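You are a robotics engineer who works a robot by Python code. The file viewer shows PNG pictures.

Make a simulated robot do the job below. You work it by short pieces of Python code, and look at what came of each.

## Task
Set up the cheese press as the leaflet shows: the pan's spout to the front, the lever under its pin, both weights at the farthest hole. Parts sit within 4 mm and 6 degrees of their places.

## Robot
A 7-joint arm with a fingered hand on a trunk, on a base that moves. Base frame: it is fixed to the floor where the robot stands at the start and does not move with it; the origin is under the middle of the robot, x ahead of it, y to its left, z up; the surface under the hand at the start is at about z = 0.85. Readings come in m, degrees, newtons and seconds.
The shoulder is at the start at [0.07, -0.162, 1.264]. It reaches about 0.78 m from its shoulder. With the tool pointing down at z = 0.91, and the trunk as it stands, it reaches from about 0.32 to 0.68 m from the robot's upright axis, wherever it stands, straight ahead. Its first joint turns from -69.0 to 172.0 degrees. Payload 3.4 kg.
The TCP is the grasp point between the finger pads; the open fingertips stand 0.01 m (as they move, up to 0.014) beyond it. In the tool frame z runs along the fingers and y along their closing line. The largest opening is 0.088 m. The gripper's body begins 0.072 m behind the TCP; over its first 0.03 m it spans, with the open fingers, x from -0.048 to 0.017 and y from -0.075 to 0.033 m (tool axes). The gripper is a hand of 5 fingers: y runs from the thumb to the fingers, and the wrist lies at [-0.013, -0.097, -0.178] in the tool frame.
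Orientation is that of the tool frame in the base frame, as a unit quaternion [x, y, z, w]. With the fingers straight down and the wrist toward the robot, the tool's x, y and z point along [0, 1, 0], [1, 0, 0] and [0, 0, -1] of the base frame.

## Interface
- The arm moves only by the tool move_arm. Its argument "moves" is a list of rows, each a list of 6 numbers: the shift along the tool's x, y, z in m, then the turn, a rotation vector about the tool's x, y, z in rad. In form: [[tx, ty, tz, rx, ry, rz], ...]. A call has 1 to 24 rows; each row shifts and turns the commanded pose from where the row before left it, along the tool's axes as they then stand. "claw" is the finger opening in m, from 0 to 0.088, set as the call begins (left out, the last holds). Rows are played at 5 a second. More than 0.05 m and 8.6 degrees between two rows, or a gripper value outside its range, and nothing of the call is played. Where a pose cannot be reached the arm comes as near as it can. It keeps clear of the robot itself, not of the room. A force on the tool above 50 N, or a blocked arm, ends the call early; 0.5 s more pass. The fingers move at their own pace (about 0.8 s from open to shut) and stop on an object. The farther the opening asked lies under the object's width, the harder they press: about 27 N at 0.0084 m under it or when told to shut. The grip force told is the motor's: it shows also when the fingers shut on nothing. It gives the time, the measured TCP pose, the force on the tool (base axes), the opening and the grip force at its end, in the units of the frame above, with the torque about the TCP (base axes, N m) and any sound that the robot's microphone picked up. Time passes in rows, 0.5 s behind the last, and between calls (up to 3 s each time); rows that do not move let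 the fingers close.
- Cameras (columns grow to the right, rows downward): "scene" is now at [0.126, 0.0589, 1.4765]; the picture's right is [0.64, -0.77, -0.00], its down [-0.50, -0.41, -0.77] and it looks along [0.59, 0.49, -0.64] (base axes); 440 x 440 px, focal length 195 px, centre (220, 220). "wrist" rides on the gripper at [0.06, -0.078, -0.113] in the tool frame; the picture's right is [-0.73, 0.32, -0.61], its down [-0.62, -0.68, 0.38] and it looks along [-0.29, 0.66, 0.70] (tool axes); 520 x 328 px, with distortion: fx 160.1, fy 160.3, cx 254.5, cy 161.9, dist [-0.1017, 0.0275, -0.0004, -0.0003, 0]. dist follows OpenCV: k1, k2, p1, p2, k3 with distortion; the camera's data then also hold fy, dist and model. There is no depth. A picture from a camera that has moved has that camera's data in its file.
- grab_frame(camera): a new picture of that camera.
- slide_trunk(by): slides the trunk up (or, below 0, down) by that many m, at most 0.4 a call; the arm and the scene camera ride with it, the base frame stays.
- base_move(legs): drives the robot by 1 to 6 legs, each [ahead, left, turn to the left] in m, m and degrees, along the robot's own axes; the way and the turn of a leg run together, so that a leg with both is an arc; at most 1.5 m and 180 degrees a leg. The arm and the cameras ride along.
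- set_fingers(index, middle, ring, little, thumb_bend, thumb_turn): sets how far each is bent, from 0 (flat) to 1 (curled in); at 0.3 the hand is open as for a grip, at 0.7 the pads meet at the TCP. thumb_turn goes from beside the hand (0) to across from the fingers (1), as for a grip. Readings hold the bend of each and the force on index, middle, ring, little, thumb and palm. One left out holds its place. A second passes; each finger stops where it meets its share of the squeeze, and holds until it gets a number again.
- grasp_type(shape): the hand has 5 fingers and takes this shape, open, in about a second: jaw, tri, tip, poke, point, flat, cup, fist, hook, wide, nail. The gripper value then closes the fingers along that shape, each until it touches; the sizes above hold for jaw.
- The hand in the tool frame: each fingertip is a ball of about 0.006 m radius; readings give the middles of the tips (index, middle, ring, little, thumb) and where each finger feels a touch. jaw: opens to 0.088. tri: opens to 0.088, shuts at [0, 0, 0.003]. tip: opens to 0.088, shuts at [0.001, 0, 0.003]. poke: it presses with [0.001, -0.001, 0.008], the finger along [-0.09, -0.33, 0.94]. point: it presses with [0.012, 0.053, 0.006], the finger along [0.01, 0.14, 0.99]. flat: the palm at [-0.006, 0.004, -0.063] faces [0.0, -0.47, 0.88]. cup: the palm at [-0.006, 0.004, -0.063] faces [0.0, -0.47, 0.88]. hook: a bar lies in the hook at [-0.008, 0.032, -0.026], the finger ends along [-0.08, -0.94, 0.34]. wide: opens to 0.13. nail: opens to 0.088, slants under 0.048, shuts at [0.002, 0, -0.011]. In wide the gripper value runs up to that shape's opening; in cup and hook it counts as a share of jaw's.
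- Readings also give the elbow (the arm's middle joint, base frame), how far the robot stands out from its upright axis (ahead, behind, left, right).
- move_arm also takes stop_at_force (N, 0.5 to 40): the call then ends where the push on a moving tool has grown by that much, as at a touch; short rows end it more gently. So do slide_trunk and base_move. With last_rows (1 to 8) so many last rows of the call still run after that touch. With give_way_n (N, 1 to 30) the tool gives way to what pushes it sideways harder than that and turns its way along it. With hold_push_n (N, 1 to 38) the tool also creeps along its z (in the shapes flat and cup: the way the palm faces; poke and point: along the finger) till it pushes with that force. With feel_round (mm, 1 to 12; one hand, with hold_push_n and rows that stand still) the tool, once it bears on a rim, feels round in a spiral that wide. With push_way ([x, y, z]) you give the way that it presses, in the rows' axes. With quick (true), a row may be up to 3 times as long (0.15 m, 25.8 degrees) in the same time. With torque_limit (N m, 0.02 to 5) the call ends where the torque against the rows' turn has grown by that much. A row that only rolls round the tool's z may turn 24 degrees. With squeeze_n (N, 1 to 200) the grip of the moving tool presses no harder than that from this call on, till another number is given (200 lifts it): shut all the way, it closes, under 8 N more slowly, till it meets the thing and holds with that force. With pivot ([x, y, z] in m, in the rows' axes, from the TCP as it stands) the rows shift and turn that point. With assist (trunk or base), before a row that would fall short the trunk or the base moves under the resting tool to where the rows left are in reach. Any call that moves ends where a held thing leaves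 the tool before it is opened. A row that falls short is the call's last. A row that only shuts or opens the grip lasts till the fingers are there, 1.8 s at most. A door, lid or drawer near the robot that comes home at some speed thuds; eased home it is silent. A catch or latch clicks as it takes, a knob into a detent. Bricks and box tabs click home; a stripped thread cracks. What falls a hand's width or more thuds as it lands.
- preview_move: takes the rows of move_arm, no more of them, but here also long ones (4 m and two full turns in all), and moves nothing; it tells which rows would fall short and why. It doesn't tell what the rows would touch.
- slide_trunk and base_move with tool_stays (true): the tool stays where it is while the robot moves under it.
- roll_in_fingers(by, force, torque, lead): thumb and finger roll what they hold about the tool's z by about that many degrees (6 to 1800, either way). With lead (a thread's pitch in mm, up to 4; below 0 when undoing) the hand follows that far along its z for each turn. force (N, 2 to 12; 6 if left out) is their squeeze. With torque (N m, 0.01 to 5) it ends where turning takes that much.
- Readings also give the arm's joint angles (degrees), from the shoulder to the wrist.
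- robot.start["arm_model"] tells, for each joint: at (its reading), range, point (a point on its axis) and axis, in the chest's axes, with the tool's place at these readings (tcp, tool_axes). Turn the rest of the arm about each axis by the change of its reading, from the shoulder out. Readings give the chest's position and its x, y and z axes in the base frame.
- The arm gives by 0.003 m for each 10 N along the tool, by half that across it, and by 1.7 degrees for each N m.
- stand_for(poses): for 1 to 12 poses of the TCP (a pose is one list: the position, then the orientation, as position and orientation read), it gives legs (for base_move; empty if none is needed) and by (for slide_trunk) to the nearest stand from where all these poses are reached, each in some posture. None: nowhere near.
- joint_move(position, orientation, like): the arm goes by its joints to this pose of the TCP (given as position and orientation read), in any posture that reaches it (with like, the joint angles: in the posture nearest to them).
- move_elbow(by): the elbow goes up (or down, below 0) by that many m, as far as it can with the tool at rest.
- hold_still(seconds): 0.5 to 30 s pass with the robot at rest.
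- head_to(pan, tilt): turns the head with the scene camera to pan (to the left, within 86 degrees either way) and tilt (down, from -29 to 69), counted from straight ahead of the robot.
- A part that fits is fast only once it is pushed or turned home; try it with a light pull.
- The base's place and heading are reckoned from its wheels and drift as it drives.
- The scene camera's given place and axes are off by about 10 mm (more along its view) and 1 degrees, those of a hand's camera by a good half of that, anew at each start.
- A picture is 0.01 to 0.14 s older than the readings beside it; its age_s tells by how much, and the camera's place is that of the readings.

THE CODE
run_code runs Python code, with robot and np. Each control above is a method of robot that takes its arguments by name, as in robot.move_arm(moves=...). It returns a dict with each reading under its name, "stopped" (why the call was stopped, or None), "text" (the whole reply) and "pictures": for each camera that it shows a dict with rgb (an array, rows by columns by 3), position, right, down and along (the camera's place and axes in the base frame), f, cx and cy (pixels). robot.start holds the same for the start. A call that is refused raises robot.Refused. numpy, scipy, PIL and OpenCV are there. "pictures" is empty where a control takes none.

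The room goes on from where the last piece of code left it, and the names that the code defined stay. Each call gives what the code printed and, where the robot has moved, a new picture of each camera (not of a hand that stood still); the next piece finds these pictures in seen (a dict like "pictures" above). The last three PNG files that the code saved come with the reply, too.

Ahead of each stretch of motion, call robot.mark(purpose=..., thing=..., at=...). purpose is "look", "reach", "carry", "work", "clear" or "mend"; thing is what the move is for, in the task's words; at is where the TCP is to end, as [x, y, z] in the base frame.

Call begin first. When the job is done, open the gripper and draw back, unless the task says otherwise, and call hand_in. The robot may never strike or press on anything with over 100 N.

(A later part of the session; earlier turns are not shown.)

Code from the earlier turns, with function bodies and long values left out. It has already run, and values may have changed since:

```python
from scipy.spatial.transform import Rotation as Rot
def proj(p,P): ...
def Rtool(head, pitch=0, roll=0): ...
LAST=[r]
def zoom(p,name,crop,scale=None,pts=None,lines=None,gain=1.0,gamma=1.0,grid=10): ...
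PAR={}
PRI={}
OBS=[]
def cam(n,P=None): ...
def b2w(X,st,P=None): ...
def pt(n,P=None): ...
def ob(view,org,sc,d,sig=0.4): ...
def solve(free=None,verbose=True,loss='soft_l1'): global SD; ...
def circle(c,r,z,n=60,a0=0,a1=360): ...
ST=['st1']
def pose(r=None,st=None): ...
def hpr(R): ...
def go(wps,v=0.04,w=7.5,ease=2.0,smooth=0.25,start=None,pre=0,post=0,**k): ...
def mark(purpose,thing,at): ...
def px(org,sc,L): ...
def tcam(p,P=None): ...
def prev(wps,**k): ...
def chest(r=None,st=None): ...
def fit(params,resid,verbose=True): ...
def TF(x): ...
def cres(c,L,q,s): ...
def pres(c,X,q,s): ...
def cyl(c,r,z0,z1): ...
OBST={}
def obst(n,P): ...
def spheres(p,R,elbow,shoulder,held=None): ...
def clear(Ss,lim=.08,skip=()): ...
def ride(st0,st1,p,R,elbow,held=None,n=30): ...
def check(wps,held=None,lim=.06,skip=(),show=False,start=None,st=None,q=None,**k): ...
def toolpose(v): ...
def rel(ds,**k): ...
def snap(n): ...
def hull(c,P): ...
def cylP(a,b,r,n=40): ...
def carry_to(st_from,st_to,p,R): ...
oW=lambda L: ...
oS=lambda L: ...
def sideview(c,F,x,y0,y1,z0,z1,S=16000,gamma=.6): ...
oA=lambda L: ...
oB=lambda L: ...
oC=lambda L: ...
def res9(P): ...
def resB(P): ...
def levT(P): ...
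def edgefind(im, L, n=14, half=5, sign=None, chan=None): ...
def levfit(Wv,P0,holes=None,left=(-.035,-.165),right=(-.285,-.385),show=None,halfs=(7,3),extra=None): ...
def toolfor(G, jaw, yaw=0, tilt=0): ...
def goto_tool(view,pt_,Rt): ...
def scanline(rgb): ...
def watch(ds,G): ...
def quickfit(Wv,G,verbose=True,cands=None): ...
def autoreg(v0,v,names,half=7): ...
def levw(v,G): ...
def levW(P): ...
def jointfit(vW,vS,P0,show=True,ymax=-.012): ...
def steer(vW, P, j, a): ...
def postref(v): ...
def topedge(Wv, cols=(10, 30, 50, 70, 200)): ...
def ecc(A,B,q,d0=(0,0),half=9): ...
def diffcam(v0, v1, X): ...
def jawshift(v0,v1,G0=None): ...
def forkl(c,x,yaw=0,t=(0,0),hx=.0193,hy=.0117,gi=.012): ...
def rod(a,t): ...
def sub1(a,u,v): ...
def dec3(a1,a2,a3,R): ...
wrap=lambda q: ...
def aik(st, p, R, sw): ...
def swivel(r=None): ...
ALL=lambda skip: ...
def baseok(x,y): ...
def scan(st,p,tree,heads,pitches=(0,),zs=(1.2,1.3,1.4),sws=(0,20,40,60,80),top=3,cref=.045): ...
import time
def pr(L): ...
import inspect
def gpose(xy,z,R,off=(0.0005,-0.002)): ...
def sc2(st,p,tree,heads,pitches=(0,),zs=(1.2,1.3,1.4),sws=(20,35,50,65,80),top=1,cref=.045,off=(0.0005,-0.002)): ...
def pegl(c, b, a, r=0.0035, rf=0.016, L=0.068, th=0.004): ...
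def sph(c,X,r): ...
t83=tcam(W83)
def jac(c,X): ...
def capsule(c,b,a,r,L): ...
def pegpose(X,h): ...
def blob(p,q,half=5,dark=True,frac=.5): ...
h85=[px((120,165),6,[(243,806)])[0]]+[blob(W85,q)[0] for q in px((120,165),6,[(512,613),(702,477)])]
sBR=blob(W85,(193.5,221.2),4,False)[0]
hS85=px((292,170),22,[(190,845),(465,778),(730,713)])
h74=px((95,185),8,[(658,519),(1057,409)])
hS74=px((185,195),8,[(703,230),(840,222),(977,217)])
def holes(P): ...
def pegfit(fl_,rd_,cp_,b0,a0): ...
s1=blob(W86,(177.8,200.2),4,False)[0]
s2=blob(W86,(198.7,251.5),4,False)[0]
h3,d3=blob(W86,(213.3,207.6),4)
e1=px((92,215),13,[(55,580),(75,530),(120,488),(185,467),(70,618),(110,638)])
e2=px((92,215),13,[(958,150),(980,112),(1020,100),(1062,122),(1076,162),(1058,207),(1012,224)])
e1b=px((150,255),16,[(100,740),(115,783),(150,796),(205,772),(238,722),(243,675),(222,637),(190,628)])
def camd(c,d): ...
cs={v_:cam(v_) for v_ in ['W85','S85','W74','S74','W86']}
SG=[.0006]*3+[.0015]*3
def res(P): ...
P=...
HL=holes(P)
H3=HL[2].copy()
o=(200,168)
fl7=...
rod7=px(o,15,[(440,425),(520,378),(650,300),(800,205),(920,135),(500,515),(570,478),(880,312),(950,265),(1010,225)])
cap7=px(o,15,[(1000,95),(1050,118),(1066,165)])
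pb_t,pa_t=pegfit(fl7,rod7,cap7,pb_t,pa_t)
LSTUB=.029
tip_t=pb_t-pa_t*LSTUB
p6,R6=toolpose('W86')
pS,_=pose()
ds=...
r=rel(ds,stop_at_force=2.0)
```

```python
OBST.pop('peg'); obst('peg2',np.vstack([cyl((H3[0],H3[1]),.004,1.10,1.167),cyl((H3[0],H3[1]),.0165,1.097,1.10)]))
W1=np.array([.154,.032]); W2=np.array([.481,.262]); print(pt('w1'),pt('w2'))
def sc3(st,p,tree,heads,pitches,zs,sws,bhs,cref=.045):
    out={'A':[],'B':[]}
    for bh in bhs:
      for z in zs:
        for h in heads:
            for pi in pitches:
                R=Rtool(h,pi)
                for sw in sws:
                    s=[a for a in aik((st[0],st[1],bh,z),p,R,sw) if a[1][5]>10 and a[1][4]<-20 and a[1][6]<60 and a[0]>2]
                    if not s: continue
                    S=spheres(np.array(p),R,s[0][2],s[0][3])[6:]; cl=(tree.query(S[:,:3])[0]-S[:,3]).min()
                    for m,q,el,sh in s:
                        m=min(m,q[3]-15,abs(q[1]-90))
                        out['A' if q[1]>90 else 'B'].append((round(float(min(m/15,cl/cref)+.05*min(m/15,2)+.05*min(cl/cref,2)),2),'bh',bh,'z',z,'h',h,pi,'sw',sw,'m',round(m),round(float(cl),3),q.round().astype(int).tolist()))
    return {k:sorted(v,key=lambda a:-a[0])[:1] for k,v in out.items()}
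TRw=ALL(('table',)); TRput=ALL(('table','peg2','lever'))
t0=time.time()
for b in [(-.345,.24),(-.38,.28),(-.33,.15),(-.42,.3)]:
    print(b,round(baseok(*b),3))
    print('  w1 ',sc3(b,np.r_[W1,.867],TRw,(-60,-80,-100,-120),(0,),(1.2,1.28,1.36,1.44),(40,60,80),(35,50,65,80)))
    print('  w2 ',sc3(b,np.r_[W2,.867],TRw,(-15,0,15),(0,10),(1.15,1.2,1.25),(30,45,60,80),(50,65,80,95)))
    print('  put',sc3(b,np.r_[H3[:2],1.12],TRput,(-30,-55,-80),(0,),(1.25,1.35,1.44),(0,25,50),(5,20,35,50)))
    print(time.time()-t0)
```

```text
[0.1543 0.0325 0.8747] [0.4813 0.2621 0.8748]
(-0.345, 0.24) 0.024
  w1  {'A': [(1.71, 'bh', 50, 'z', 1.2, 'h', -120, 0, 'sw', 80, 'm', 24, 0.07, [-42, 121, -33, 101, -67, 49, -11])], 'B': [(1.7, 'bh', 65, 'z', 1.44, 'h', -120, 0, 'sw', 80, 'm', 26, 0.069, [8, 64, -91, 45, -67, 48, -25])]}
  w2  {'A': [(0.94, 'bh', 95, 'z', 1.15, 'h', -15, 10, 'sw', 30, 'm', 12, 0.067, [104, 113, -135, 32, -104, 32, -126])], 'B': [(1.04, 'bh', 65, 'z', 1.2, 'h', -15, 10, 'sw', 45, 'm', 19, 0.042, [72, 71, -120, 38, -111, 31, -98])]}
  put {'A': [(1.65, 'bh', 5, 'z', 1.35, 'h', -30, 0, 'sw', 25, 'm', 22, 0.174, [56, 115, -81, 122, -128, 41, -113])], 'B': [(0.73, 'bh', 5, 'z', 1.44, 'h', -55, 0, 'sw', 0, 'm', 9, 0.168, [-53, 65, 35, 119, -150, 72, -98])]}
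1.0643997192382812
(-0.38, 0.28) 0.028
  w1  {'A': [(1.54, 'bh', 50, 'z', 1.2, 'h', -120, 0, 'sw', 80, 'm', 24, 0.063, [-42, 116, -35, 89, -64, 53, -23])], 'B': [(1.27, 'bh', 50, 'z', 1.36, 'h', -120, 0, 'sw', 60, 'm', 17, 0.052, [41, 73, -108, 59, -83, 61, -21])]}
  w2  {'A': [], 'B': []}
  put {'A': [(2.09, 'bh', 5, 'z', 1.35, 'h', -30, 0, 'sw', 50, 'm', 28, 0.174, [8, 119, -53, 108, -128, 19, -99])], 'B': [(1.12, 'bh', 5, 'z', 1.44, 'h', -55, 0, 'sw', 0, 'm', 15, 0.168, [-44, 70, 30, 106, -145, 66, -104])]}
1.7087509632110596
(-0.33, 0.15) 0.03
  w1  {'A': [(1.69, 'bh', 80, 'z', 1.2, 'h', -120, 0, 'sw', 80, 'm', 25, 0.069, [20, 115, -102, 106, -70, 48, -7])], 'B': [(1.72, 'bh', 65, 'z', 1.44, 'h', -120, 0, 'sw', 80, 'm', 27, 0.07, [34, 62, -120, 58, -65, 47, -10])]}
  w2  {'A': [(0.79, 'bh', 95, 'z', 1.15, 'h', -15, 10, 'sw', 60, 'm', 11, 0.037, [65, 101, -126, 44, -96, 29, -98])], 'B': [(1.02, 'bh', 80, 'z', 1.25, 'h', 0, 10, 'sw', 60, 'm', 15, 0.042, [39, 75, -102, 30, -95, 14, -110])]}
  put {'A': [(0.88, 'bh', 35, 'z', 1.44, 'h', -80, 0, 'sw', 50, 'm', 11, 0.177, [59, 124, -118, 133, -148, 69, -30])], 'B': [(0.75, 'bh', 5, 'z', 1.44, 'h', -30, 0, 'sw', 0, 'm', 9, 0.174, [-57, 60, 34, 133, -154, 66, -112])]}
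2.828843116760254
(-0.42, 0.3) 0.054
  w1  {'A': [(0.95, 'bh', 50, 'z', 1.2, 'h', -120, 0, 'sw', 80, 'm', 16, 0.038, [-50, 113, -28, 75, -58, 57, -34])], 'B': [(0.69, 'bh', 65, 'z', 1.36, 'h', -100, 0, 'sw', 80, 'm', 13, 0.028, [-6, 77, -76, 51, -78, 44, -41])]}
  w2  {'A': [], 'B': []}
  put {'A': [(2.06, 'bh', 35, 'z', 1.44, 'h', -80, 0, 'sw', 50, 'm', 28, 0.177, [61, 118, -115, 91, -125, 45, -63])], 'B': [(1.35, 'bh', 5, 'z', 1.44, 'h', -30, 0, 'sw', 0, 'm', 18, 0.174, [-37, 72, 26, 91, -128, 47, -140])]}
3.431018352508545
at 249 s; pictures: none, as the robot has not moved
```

```python
t0=time.time()
for b in [(-.35,.24),(-.345,.21),(-.338,.18),(-.33,.15),(-.31,.11)]:
    print(b,round(baseok(*b),3))
    for bh in (62,70,78,86):
        a=sc3(b,np.r_[W2,.867],TRw,(-20,-10,0),(6,10,14),(1.18,1.22,1.26),(20,35,50,65),(bh,))['B']
        c=sc3(b,np.r_[W1,.867],TRw,(-90,-105,-120),(0,),(1.3,1.37,1.44),(50,65,80),(bh,))['B']
        print('  w2',a,'\n      w1',c)
print(time.time()-t0)
```

```text
(-0.35, 0.24) 0.027
  w2 [(1.08, 'bh', 62, 'z', 1.22, 'h', -10, 14, 'sw', 50, 'm', 20, 0.044, [68, 65, -122, 35, -119, 24, -90])] 
      w1 [(1.65, 'bh', 62, 'z', 1.44, 'h', -120, 0, 'sw', 80, 'm', 27, 0.067, [17, 63, -101, 44, -66, 49, -25])]
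  w2 [(1.18, 'bh', 70, 'z', 1.22, 'h', -20, 14, 'sw', 50, 'm', 16, 0.065, [57, 71, -110, 31, -115, 31, -88])] 
      w1 [(1.52, 'bh', 70, 'z', 1.44, 'h', -120, 0, 'sw', 80, 'm', 25, 0.061, [-5, 63, -76, 40, -66, 49, -29])]
  w2 [(1.16, 'bh', 78, 'z', 1.22, 'h', -10, 14, 'sw', 20, 'm', 16, 0.047, [-12, 74, -13, 34, -133, 27, -108])] 
      w1 [(1.32, 'bh', 78, 'z', 1.44, 'h', -105, 0, 'sw', 80, 'm', 29, 0.052, [-29, 61, -51, 47, -84, 43, -28])]
  w2 [(1.21, 'bh', 86, 'z', 1.18, 'h', -20, 14, 'sw', 20, 'm', 16, 0.06, [-48, 74, 25, 37, -132, 38, -103])] 
      w1 [(1.11, 'bh', 86, 'z', 1.44, 'h', -105, 0, 'sw', 80, 'm', 24, 0.044, [-39, 53, -37, 39, -80, 43, -37])]
(-0.345, 0.21) 0.029
  w2 [(0.89, 'bh', 62, 'z', 1.22, 'h', -20, 14, 'sw', 50, 'm', 12, 0.037, [68, 57, -124, 27, -111, 35, -88])] 
      w1 [(1.72, 'bh', 62, 'z', 1.44, 'h', -120, 0, 'sw', 80, 'm', 27, 0.07, [25, 63, -110, 49, -66, 48, -19])]
  w2 [(1.2, 'bh', 70, 'z', 1.22, 'h', -20, 14, 'sw', 50, 'm', 17, 0.049, [62, 69, -116, 32, -116, 34, -85])] 
      w1 [(1.71, 'bh', 70, 'z', 1.44, 'h', -120, 0, 'sw', 80, 'm', 25, 0.07, [2, 65, -84, 47, -67, 48, -22])]
  w2 [(1.13, 'bh', 78, 'z', 1.22, 'h', -20, 14, 'sw', 20, 'm', 16, 0.046, [12, 74, -37, 32, -137, 39, -96])] 
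      w1 [(1.59, 'bh', 78, 'z', 1.44, 'h', -120, 0, 'sw', 80, 'm', 27, 0.064, [-19, 62, -60, 42, -67, 49, -27])]
  w2 [(1.13, 'bh', 86, 'z', 1.22, 'h', -10, 14, 'sw', 20, 'm', 18, 0.046, [-32, 72, 8, 33, -133, 27, -109])] 
      w1 [(1.33, 'bh', 86, 'z', 1.44, 'h', -105, 0, 'sw', 80, 'm', 27, 0.053, [-39, 57, -39, 48, -84, 43, -27])]
(-0.338, 0.18) 0.028
  w2 [(0.56, 'bh', 62, 'z', 1.22, 'h', -20, 14, 'sw', 50, 'm', 12, 0.022, [70, 54, -126, 27, -111, 37, -86])] 
      w1 [(1.72, 'bh', 62, 'z', 1.44, 'h', -120, 0, 'sw', 65, 'm', 26, 0.07, [20, 63, -94, 54, -80, 55, -11])]
  w2 [(0.93, 'bh', 70, 'z', 1.26, 'h', 0, 14, 'sw', 65, 'm', 13, 0.044, [55, 65, -125, 28, -114, 11, -86])] 
      w1 [(1.71, 'bh', 70, 'z', 1.44, 'h', -120, 0, 'sw', 65, 'm', 25, 0.07, [-4, 65, -67, 53, -82, 54, -14])]
  w2 [(1.12, 'bh', 78, 'z', 1.22, 'h', -20, 14, 'sw', 65, 'm', 15, 0.056, [64, 74, -132, 35, -106, 30, -79])] 
      w1 [(1.71, 'bh', 78, 'z', 1.44, 'h', -120, 0, 'sw', 80, 'm', 25, 0.07, [-14, 65, -67, 49, -68, 48, -20])]
  w2 [(1.04, 'bh', 86, 'z', 1.22, 'h', -20, 14, 'sw', 20, 'm', 16, 0.042, [-13, 74, -11, 32, -137, 39, -95])] 
      w1 [(1.65, 'bh', 86, 'z', 1.44, 'h', -120, 0, 'sw', 80, 'm', 29, 0.066, [-31, 59, -47, 44, -67, 49, -26])]
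(-0.33, 0.15) 0.03
  w2 [(0.62, 'bh', 62, 'z', 1.26, 'h', 0, 14, 'sw', 65, 'm', 10, 0.025, [65, 52, -137, 25, -108, 16, -88])] 
      w1 [(1.72, 'bh', 62, 'z', 1.44, 'h', -120, 0, 'sw', 65, 'm', 27, 0.07, [28, 62, -103, 58, -78, 54, -6])]
  w2 [(0.94, 'bh', 70, 'z', 1.26, 'h', 0, 14, 'sw', 65, 'm', 16, 0.038, [61, 63, -131, 32, -121, 15, -77])] 
      w1 [(1.71, 'bh', 70, 'z', 1.44, 'h', -120, 0, 'sw', 65, 'm', 24, 0.07, [4, 66, -77, 57, -81, 54, -8])]
  w2 [(1.13, 'bh', 78, 'z', 1.26, 'h', 0, 14, 'sw', 65, 'm', 17, 0.046, [46, 72, -114, 32, -124, 13, -75])] 
      w1 [(1.72, 'bh', 78, 'z', 1.44, 'h', -120, 0, 'sw', 65, 'm', 26, 0.07, [-20, 64, -50, 55, -82, 54, -11])]
  w2 [(0.95, 'bh', 86, 'z', 1.26, 'h', 0, 14, 'sw', 50, 'm', 13, 0.045, [1, 74, -54, 28, -121, 13, -95])] 
      w1 [(1.72, 'bh', 86, 'z', 1.44, 'h', -120, 0, 'sw', 65, 'm', 27, 0.07, [-36, 58, -31, 51, -83, 54, -16])]
(-0.31, 0.11) 0.028
  w2 [(0.8, 'bh', 62, 'z', 1.26, 'h', 0, 14, 'sw', 50, 'm', 20, 0.031, [68, 53, -125, 35, -129, 26, -78])] 
      w1 [(1.72, 'bh', 62, 'z', 1.44, 'h', -120, 0, 'sw', 65, 'm', 28, 0.07, [38, 60, -115, 64, -77, 53, 2])]
  w2 [(0.99, 'bh', 70, 'z', 1.26, 'h', 0, 14, 'sw', 50, 'm', 25, 0.039, [62, 65, -119, 41, -136, 26, -73])] 
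      w1 [(1.72, 'bh', 70, 'z', 1.44, 'h', -120, 0, 'sw', 80, 'm', 26, 0.07, [34, 64, -120, 64, -66, 45, -2])]
  w2 [(1.22, 'bh', 78, 'z', 1.26, 'h', 0, 14, 'sw', 65, 'm', 17, 0.05, [62, 72, -130, 43, -136, 21, -60])] 
      w1 [(1.71, 'bh', 78, 'z', 1.44, 'h', -120, 0, 'sw', 65, 'm', 24, 0.07, [-11, 66, -61, 63, -83, 53, -1])]
  w2 [(1.05, 'bh', 86, 'z', 1.26, 'h', -20, 14, 'sw', 65, 'm', 14, 0.05, [43, 71, -111, 29, -107, 33, -75])] 
      w1 [(1.72, 'bh', 86, 'z', 1.44, 'h', -120, 0, 'sw', 65, 'm', 28, 0.07, [-32, 62, -37, 60, -84, 53, -5])]
3.6889595985412598
at 249 s; pictures: none, as the robot has not moved
```

```python
for b in [(-.35,.245),(-.345,.225),(-.342,.2)]:
    print(b,round(baseok(*b),3))
    for bh in (68,76,84):
        for sw in (15,35,55):
            a=sc3(b,np.r_[W2,.868],TRw,(-20,-10,0),(8,),(1.1,1.14,1.18,1.22),(sw,),(bh,))
            print('  w2',a['B'],a['A'])
```

```text
(-0.35, 0.245) 0.024
  w2 [(0.89, 'bh', 68, 'z', 1.18, 'h', -20, 8, 'sw', 15, 'm', 16, 0.036, [44, 74, -64, 34, -125, 44, -111])] []
  w2 [(1.09, 'bh', 68, 'z', 1.18, 'h', -20, 8, 'sw', 35, 'm', 15, 0.045, [65, 75, -103, 34, -110, 38, -107])] [(0.42, 'bh', 68, 'z', 1.1, 'h', -20, 8, 'sw', 35, 'm', 6, 0.023, [-60, 100, 25, 47, -107, 45, -106])]
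  w2 [(0.72, 'bh', 68, 'z', 1.22, 'h', -10, 8, 'sw', 55, 'm', 9, 0.062, [59, 70, -117, 24, -81, 22, -125])] [(0.91, 'bh', 68, 'z', 1.1, 'h', -20, 8, 'sw', 55, 'm', 12, 0.037, [-54, 107, 0, 47, -91, 37, -104])]
  w2 [(0.84, 'bh', 76, 'z', 1.18, 'h', -20, 8, 'sw', 15, 'm', 11, 0.052, [4, 79, -23, 33, -124, 42, -114])] [(0.46, 'bh', 76, 'z', 1.1, 'h', -10, 8, 'sw', 15, 'm', 8, 0.019, [100, 98, -116, 49, -117, 44, -125])]
  w2 [(0.58, 'bh', 76, 'z', 1.18, 'h', -20, 8, 'sw', 35, 'm', 7, 0.06, [27, 83, -65, 33, -108, 37, -110])] [(0.53, 'bh', 76, 'z', 1.1, 'h', -10, 8, 'sw', 35, 'm', 7, 0.028, [39, 97, -75, 49, -102, 36, -120])]
  w2 [(0.61, 'bh', 76, 'z', 1.18, 'h', -20, 8, 'sw', 55, 'm', 8, 0.065, [68, 82, -125, 33, -91, 30, -108])] [(0.81, 'bh', 76, 'z', 1.1, 'h', -20, 8, 'sw', 55, 'm', 11, 0.053, [-20, 101, -34, 46, -89, 35, -107])]
  w2 [(1.15, 'bh', 84, 'z', 1.18, 'h', -10, 8, 'sw', 15, 'm', 16, 0.059, [-42, 74, 25, 31, -112, 33, -134])] [(1.04, 'bh', 84, 'z', 1.14, 'h', -10, 8, 'sw', 15, 'm', 16, 0.042, [114, 106, -131, 40, -114, 38, -131])]
  w2 [(0.93, 'bh', 84, 'z', 1.18, 'h', 0, 8, 'sw', 35, 'm', 12, 0.06, [-51, 78, 15, 28, -76, 23, -159])] [(1.04, 'bh', 84, 'z', 1.1, 'h', -10, 8, 'sw', 35, 'm', 14, 0.043, [71, 104, -107, 45, -97, 34, -127])]
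  w2 [(0.52, 'bh', 84, 'z', 1.18, 'h', 0, 8, 'sw', 55, 'm', 6, 0.061, [-54, 82, -2, 28, -50, 18, -166])] [(1.01, 'bh', 84, 'z', 1.1, 'h', 0, 8, 'sw', 55, 'm', 14, 0.052, [49, 104, -104, 43, -60, 20, -154])]
(-0.345, 0.225) 0.027
  w2 [(0.8, 'bh', 68, 'z', 1.22, 'h', -10, 8, 'sw', 15, 'm', 15, 0.032, [38, 70, -59, 30, -123, 34, -120])] []
  w2 [(1.0, 'bh', 68, 'z', 1.22, 'h', -10, 8, 'sw', 35, 'm', 15, 0.041, [52, 71, -91, 30, -107, 29, -116])] [(0.21, 'bh', 68, 'z', 1.1, 'h', -20, 8, 'sw', 35, 'm', 4, 0.009, [-62, 102, 27, 49, -109, 47, -103])]
  w2 [(1.09, 'bh', 68, 'z', 1.22, 'h', -10, 8, 'sw', 55, 'm', 15, 0.051, [65, 70, -123, 30, -90, 23, -114])] [(0.6, 'bh', 68, 'z', 1.1, 'h', -20, 8, 'sw', 55, 'm', 11, 0.024, [-55, 109, 2, 49, -93, 38, -100])]
  w2 [(1.0, 'bh', 76, 'z', 1.22, 'h', -10, 8, 'sw', 15, 'm', 14, 0.047, [9, 74, -29, 29, -120, 32, -125])] [(0.28, 'bh', 76, 'z', 1.1, 'h', -20, 8, 'sw', 15, 'm', 4, 0.014, [110, 94, -127, 49, -123, 53, -110])]
  w2 [(0.96, 'bh', 76, 'z', 1.22, 'h', -10, 8, 'sw', 35, 'm', 13, 0.055, [22, 77, -61, 29, -104, 27, -121])] [(0.41, 'bh', 76, 'z', 1.1, 'h', -20, 8, 'sw', 35, 'm', 6, 0.023, [2, 96, -37, 49, -108, 45, -105])]
  w2 [(0.92, 'bh', 76, 'z', 1.22, 'h', -10, 8, 'sw', 55, 'm', 12, 0.064, [43, 78, -100, 29, -86, 22, -119])] [(0.89, 'bh', 76, 'z', 1.1, 'h', -20, 8, 'sw', 55, 'm', 12, 0.039, [-25, 102, -29, 49, -92, 36, -103])]
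  w2 [(1.01, 'bh', 84, 'z', 1.18, 'h', -10, 8, 'sw', 15, 'm', 15, 0.041, [-45, 75, 27, 36, -118, 35, -126])] [(0.81, 'bh', 84, 'z', 1.1, 'h', -20, 8, 'sw', 15, 'm', 13, 0.033, [97, 103, -114, 46, -121, 51, -114])]
  w2 [(0.76, 'bh', 84, 'z', 1.18, 'h', -10, 8, 'sw', 35, 'm', 10, 0.052, [-55, 80, 18, 36, -103, 29, -122])] [(0.81, 'bh', 84, 'z', 1.14, 'h', -10, 8, 'sw', 35, 'm', 11, 0.037, [89, 101, -125, 44, -104, 32, -120])]
  w2 [(0.36, 'bh', 84, 'z', 1.22, 'h', -10, 8, 'sw', 55, 'm', 4, 0.064, [1, 78, -57, 19, -70, 22, -138])] [(0.96, 'bh', 84, 'z', 1.1, 'h', -10, 8, 'sw', 55, 'm', 13, 0.045, [34, 103, -90, 48, -84, 27, -120])]
(-0.342, 0.2) 0.028
  w2 [(0.48, 'bh', 68, 'z', 1.22, 'h', -10, 8, 'sw', 15, 'm', 15, 0.018, [43, 68, -64, 30, -125, 36, -117])] []
  w2 [(0.71, 'bh', 68, 'z', 1.22, 'h', -10, 8, 'sw', 35, 'm', 15, 0.028, [56, 69, -96, 30, -109, 31, -112])] [(-0.38, 'bh', 68, 'z', 1.1, 'h', -10, 8, 'sw', 35, 'm', 10, -0.018, [-56, 101, 22, 52, -108, 41, -109])]
  w2 [(0.96, 'bh', 68, 'z', 1.22, 'h', -10, 8, 'sw', 55, 'm', 15, 0.039, [68, 67, -127, 30, -92, 25, -110])] [(0.21, 'bh', 68, 'z', 1.1, 'h', -20, 8, 'sw', 55, 'm', 7, 0.008, [-59, 111, 6, 49, -93, 40, -98])]
  w2 [(0.77, 'bh', 76, 'z', 1.22, 'h', -10, 8, 'sw', 15, 'm', 16, 0.031, [16, 74, -36, 31, -123, 34, -120])] [(-0.32, 'bh', 76, 'z', 1.1, 'h', -10, 8, 'sw', 15, 'm', 5, -0.015, [101, 95, -118, 53, -121, 48, -117])]
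  w2 [(0.97, 'bh', 76, 'z', 1.22, 'h', -10, 8, 'sw', 35, 'm', 13, 0.04, [31, 77, -70, 31, -108, 29, -115])] [(0.2, 'bh', 76, 'z', 1.1, 'h', -20, 8, 'sw', 35, 'm', 6, 0.008, [-22, 96, -13, 49, -109, 47, -102])]
  w2 [(0.98, 'bh', 76, 'z', 1.22, 'h', -10, 8, 'sw', 55, 'm', 13, 0.051, [52, 77, -110, 31, -91, 23, -113])] [(0.59, 'bh', 76, 'z', 1.1, 'h', -20, 8, 'sw', 55, 'm', 13, 0.023, [-35, 103, -19, 49, -93, 38, -100])]
  w2 [(0.9, 'bh', 84, 'z', 1.18, 'h', -20, 8, 'sw', 15, 'm', 12, 0.037, [-26, 78, 8, 35, -125, 44, -111])] [(0.39, 'bh', 84, 'z', 1.1, 'h', -20, 8, 'sw', 15, 'm', 11, 0.015, [98, 101, -115, 47, -122, 53, -111])]
  w2 [(0.75, 'bh', 84, 'z', 1.22, 'h', -10, 8, 'sw', 35, 'm', 10, 0.057, [-7, 77, -31, 25, -100, 27, -125])] [(0.59, 'bh', 84, 'z', 1.1, 'h', -20, 8, 'sw', 35, 'm', 9, 0.024, [55, 99, -91, 47, -107, 45, -106])]
  w2 [(0.75, 'bh', 84, 'z', 1.22, 'h', -10, 8, 'sw', 55, 'm', 10, 0.064, [8, 80, -64, 25, -81, 22, -125])] [(0.78, 'bh', 84, 'z', 1.1, 'h', -20, 8, 'sw', 55, 'm', 11, 0.039, [12, 101, -67, 47, -91, 36, -104])]
at 249 s; pictures: none, as the robot has not moved
```

```python
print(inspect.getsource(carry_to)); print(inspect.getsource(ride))
st=chest(); stA=(-.349,.236,71,st[3])
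pr_,Rr_=carry_to(stA,st,np.array([.385,.26,1.215]),Rtool(-15,6)); print(pr_,hpr(Rr_))
p0,R0=pose()
wps=[(p0+[0,0,.045],R0,.02),(pr_,Rr_)]
check(wps,skip=('peg2','lever'),show=True,v=.03); r=prev(wps,v=.03)
print(ride(st,stA,pr_,Rr_,b2w(LAST[0]['elbow'],ST[0]),None))
```

```text
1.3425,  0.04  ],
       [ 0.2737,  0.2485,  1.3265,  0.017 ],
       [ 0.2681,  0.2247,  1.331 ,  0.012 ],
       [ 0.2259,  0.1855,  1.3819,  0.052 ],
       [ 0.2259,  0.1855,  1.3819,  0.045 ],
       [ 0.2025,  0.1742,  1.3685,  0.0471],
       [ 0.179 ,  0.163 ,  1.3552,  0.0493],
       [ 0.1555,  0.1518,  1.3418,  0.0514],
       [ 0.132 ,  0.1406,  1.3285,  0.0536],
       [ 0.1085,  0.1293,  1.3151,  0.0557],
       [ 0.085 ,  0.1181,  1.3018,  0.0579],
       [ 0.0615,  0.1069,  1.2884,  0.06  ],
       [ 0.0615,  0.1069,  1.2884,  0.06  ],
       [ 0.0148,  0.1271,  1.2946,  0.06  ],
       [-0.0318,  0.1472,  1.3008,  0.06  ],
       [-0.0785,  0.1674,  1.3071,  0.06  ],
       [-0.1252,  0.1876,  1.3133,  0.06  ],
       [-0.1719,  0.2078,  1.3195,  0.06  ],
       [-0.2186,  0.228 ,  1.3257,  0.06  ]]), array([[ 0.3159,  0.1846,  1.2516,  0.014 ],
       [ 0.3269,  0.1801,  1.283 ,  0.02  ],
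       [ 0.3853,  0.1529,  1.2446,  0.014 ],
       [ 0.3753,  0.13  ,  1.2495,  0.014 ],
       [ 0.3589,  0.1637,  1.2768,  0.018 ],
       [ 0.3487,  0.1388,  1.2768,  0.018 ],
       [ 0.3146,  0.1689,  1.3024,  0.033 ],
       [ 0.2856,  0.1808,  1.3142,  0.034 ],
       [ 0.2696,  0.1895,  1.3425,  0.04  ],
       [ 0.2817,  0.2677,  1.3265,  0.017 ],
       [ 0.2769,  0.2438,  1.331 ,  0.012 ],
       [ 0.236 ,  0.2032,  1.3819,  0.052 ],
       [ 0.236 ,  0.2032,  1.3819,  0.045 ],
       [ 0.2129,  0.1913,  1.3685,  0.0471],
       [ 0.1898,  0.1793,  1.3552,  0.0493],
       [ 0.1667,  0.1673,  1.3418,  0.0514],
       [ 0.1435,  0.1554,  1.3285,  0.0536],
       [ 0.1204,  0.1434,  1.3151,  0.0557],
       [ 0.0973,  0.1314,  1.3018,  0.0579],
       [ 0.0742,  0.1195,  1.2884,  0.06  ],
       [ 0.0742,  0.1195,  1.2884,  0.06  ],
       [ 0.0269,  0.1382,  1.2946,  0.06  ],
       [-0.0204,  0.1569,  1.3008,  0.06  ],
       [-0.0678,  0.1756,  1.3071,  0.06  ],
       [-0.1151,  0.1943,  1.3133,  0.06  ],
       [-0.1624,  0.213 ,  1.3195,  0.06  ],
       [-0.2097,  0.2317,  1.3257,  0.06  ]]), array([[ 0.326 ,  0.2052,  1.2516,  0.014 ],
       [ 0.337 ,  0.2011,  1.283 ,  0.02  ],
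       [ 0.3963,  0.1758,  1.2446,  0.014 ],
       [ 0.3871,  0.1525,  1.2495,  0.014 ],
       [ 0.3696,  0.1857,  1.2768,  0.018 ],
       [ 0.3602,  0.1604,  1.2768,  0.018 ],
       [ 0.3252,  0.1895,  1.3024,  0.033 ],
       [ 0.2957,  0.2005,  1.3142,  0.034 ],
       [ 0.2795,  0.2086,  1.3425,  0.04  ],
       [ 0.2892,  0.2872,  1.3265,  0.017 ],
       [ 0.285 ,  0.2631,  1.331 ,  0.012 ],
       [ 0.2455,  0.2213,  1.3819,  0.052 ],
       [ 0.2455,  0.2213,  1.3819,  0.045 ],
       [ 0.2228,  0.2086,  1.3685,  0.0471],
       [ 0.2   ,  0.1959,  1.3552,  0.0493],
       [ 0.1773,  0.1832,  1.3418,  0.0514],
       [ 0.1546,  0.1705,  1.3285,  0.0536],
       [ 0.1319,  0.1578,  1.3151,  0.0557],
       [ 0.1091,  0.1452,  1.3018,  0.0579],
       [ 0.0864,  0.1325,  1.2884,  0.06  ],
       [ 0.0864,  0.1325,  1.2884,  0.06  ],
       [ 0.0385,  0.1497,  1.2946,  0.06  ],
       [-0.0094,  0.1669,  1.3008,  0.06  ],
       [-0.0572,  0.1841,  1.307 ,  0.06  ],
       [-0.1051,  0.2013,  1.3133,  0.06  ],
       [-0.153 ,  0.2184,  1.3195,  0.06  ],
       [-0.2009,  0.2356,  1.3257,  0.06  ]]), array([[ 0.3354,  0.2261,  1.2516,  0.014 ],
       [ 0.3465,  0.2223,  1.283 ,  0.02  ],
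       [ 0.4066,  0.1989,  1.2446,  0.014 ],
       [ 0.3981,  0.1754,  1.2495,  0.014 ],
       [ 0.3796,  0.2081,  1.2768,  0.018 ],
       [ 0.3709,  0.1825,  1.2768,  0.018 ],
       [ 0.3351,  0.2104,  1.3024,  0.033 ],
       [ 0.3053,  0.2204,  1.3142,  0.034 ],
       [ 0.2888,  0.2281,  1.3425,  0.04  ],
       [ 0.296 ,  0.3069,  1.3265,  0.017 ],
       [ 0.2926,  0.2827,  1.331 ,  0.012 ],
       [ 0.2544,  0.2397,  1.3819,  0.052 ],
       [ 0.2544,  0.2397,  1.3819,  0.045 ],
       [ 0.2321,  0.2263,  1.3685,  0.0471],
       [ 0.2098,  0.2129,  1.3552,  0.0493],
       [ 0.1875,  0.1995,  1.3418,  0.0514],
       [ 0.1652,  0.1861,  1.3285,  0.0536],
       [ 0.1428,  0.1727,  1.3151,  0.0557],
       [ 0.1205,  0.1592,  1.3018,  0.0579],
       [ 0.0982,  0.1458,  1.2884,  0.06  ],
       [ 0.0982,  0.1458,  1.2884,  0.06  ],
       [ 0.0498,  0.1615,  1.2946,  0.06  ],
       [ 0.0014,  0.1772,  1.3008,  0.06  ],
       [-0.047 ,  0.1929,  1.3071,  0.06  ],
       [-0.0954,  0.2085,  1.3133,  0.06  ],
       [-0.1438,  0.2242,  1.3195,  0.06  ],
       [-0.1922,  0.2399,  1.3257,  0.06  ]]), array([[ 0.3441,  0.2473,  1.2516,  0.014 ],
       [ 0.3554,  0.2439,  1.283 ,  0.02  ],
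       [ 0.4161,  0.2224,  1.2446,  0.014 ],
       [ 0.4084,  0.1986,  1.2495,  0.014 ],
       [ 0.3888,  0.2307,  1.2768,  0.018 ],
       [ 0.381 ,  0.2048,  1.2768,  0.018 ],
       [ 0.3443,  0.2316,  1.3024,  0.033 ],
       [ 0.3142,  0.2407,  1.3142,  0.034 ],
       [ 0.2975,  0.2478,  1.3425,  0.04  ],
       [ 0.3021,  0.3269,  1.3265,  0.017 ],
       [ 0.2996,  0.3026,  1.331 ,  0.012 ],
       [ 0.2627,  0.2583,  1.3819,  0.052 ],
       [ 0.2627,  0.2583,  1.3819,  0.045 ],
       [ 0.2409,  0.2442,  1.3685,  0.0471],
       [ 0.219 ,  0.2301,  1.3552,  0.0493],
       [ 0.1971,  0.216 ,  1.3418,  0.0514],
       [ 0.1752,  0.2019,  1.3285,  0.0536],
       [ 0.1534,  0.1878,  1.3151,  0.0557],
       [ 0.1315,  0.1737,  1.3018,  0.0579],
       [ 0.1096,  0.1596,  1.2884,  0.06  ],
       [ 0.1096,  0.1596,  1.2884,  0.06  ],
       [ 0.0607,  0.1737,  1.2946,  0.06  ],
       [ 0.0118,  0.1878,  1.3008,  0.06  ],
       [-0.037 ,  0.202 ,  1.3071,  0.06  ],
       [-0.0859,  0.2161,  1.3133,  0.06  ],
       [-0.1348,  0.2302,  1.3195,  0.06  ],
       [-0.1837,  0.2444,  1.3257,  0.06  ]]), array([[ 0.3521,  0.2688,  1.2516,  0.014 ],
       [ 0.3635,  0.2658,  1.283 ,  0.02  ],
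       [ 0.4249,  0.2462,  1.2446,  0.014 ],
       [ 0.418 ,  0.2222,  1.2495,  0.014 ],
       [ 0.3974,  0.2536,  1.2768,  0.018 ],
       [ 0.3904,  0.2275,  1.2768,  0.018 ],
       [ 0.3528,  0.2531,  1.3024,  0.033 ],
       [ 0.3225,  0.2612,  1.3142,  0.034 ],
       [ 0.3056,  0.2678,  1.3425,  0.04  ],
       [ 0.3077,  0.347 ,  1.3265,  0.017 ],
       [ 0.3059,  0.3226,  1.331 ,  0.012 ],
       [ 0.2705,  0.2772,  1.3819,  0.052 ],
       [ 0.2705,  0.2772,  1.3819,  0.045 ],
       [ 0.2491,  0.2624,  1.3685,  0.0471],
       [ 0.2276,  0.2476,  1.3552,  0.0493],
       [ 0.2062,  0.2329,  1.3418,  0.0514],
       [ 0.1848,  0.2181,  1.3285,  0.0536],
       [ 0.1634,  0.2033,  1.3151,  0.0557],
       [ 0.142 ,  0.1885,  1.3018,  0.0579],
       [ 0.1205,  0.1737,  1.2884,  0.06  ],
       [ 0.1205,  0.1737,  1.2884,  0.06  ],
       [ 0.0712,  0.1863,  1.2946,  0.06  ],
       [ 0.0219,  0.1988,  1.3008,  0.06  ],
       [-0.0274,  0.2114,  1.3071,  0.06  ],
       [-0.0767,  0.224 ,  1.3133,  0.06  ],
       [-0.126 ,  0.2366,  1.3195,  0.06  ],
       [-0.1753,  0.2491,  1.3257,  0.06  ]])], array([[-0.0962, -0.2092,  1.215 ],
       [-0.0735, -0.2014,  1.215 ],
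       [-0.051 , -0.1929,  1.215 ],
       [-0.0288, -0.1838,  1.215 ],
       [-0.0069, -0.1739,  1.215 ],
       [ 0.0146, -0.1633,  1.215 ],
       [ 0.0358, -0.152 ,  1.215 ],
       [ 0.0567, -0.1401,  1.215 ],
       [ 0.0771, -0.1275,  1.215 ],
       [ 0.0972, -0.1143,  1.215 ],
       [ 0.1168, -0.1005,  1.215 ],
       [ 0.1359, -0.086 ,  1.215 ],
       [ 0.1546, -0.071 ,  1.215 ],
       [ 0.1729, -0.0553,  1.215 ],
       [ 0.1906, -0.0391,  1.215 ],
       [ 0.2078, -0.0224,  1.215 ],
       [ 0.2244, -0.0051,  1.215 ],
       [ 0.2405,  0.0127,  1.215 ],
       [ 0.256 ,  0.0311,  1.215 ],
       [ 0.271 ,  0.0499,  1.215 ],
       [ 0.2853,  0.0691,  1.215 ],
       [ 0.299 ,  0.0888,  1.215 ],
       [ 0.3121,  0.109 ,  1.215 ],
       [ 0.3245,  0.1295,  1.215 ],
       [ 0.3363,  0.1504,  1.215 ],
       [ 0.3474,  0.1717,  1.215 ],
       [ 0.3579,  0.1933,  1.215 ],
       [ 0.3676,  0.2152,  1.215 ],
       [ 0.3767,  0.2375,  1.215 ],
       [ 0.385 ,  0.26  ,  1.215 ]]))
at 249 s; pictures: scene, wrist
```

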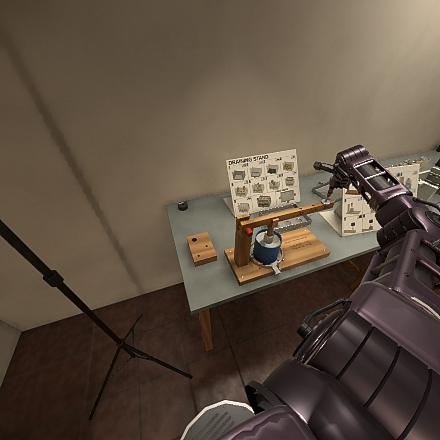

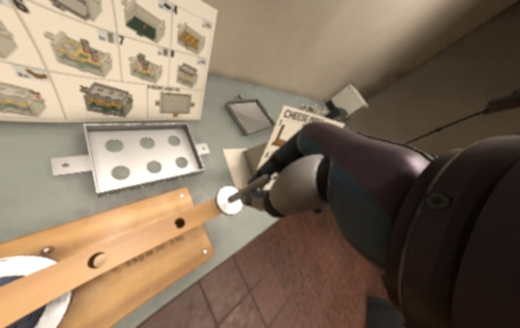

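```python
print(pr_,hpr(Rr_))
check(wps,skip=('peg2','lever'),show=True,v=.03); r=prev(wps,v=.03)
Ss_,tr_=ride(st,stA,pr_,Rr_,b2w(LAST[0]['elbow'],ST[0]),None); print(clear(Ss_,.12))
```

```text
[-0.0962 -0.2092  1.215 ] [-67.6   6.    0. ]
[  -5.   83.   17.   59. -128.   65. -135.] 0.0 [-0.32 -0.05  1.29]
[  -7.   85.   19.   59. -126.   66. -135.] 0.0 [-0.32 -0.06  1.3 ]
[  -9.   85.   25.   60. -128.   69. -136.] 0.0 [-0.33 -0.06  1.31]
[ -14.   82.   37.   65. -134.   76. -136.] 0.0 [-0.33 -0.06  1.29]
[ -36.   79.   59.   74. -136.   81. -131.] 0.0001 [-0.35 -0.07  1.29]
[ -66.   76.   84.   82. -133.   81. -123.] 0.0013 [-0.39 -0.07  1.3 ]
[ -66.   71.   85.   89. -135.   81. -121.] 0.0038 [-0.41 -0.08  1.29]
[ -66.   69.   86.   91. -135.   81. -120.] 0.0045 [-0.42 -0.08  1.29]
clear {} end q [ -66.   69.   86.   91. -135.   81. -120.] elbow [-0.42 -0.08  1.29]
8 rows: would fall short: row 6, 7, 8 (row 6: joint 1, 6 at its end (1 is at the shoulder); short by 0.007 m and 1.0 degrees; another posture of the arm reaches the last pose; with assist the robot looks for a place from which the rows are in reach)
{'peg2': (0.064, 'step', 3, 'sphere', 2), 'post': (0.115, 'step', 22, 'sphere', 19), 'wall': (0.104, 'step', 29, 'sphere', 2)}
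at 249 s; pictures: scene, wrist
```

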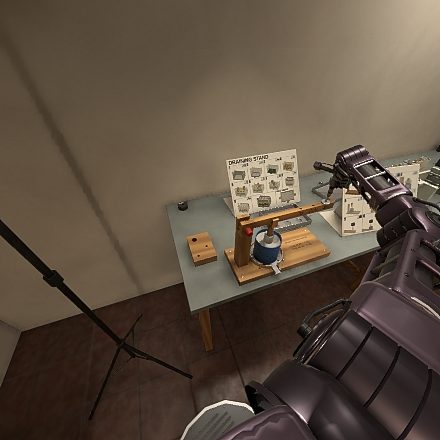

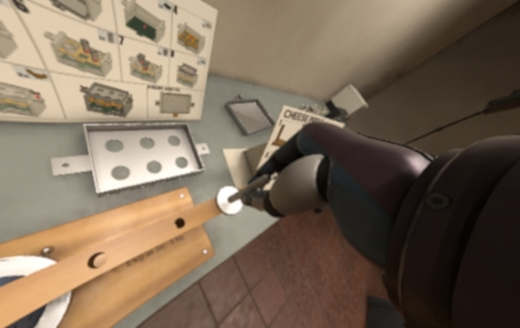

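```python
p0,R0=pose(); mark('clear','peg',p0+[0,0,.06])
wps=[(p0+[0,0,.035],R0,.014),(p0+[-.004,.006,.06],R0,.02)]
r=prev(wps,v=.02)
r=go(wps,v=.02,pre=2,claw=.045)
snap(88)
zoom(cam('W88'),'b.png',(150,160,300,270),8,pts=proj(cam('W88'),np.array([H3+[0,0,.003],H3+[0,0,.0707]])))
zoom(cam('S88'),'c.png',(305,165,350,215),22)
```

```text
6 rows: every row is in reach
stopped: None | time 251.7 | position [0.499, -0.0131, 1.2032] | force [-0.7, 0.3, -0.5] | wrist_torque [0.0, 0.01, 0.02] | width 0.0458 | grip_force 0.1 | finger forces [0.0, 0.0, 0.0, 0.1, 0.0, 0.1] | joint angles [-2.3, 84.8, 24.2, 62.4, -130.3, 74.8, -137.5] | elbow [0.2395, 0.2284, 1.3111] | robot x, y, heading [0.1228, 0.6966, 2.4] | trunk travel left (down, up) [-0.812, 0.128]
   extra: {"joints allow a turn about the tool's z of": [50.0, -20.0]}
  at [-0.0066 -0.2146  1.2032] head/pitch/roll [-54.8   3.1   2.5]
b.png origin 150 160 scale 8
c.png origin 305 165 scale 22
at 252 s; pictures: scene, wrist, b.png, c.png
```

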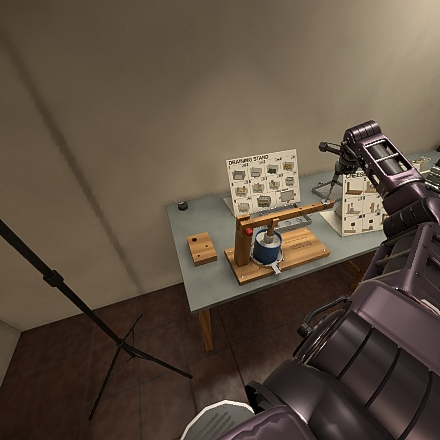

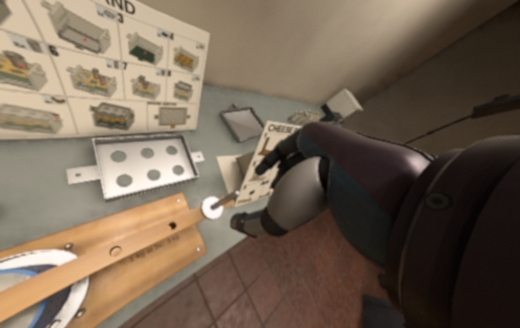

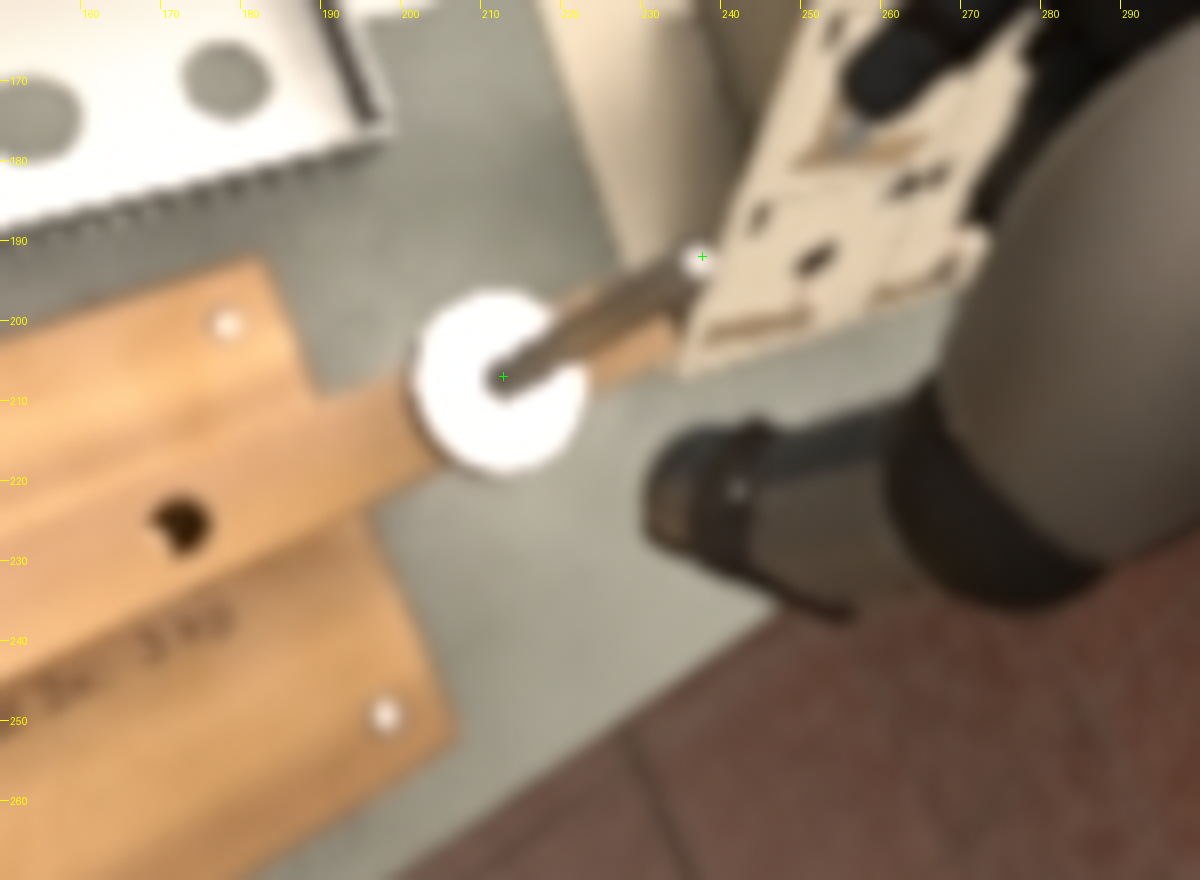

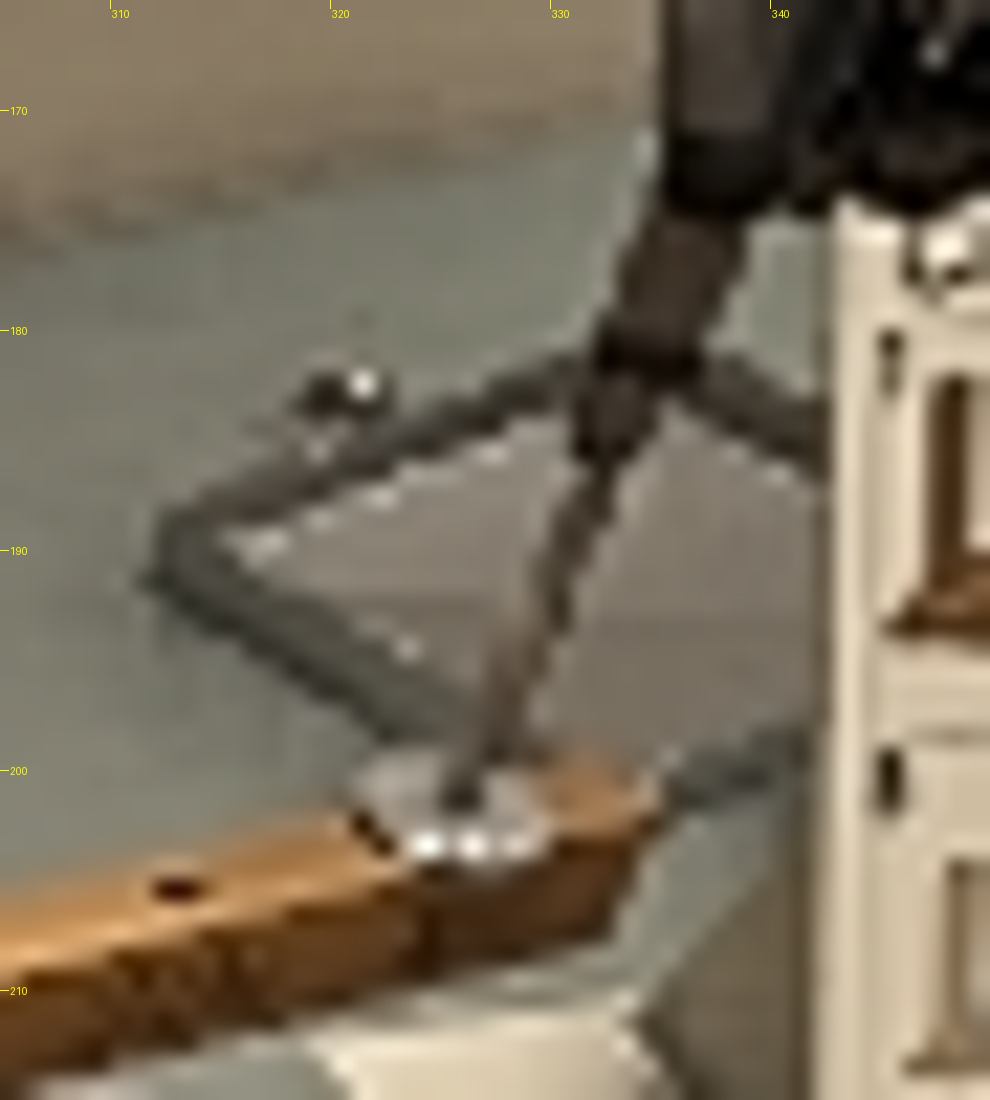

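```python
cS=cam('S88')
zoom(cS,'a.png',(70,290,270,440),6,pts=proj(cS,np.array([[-.02,.266,0],[-.124,.438,0]])),lines=[proj(cS,circle((-.349,.236),.261,0,n=90)),proj(cS,circle((-.02,.266),.04,0)),proj(cS,np.array([[-.02,.266,0],[-.02,.266,.8]]))],gamma=.55)
c76=cam('S76')
zoom(c76,'b.png',(70,270,270,440),6,pts=proj(c76,np.array([[-.02,.266,0],[-.124,.438,0]])),lines=[proj(c76,circle((-.349,.236),.261,0,n=90)),proj(c76,circle((-.02,.266),.04,0)),proj(c76,np.array([[-.02,.266,0],[-.02,.266,.8]])),proj(c76,circle(chest()[:2],.261,.3,n=90))],gamma=.55)
```

```text
a.png origin 70 290 scale 6
b.png origin 70 270 scale 6
at 252 s; pictures: a.png, b.png
```

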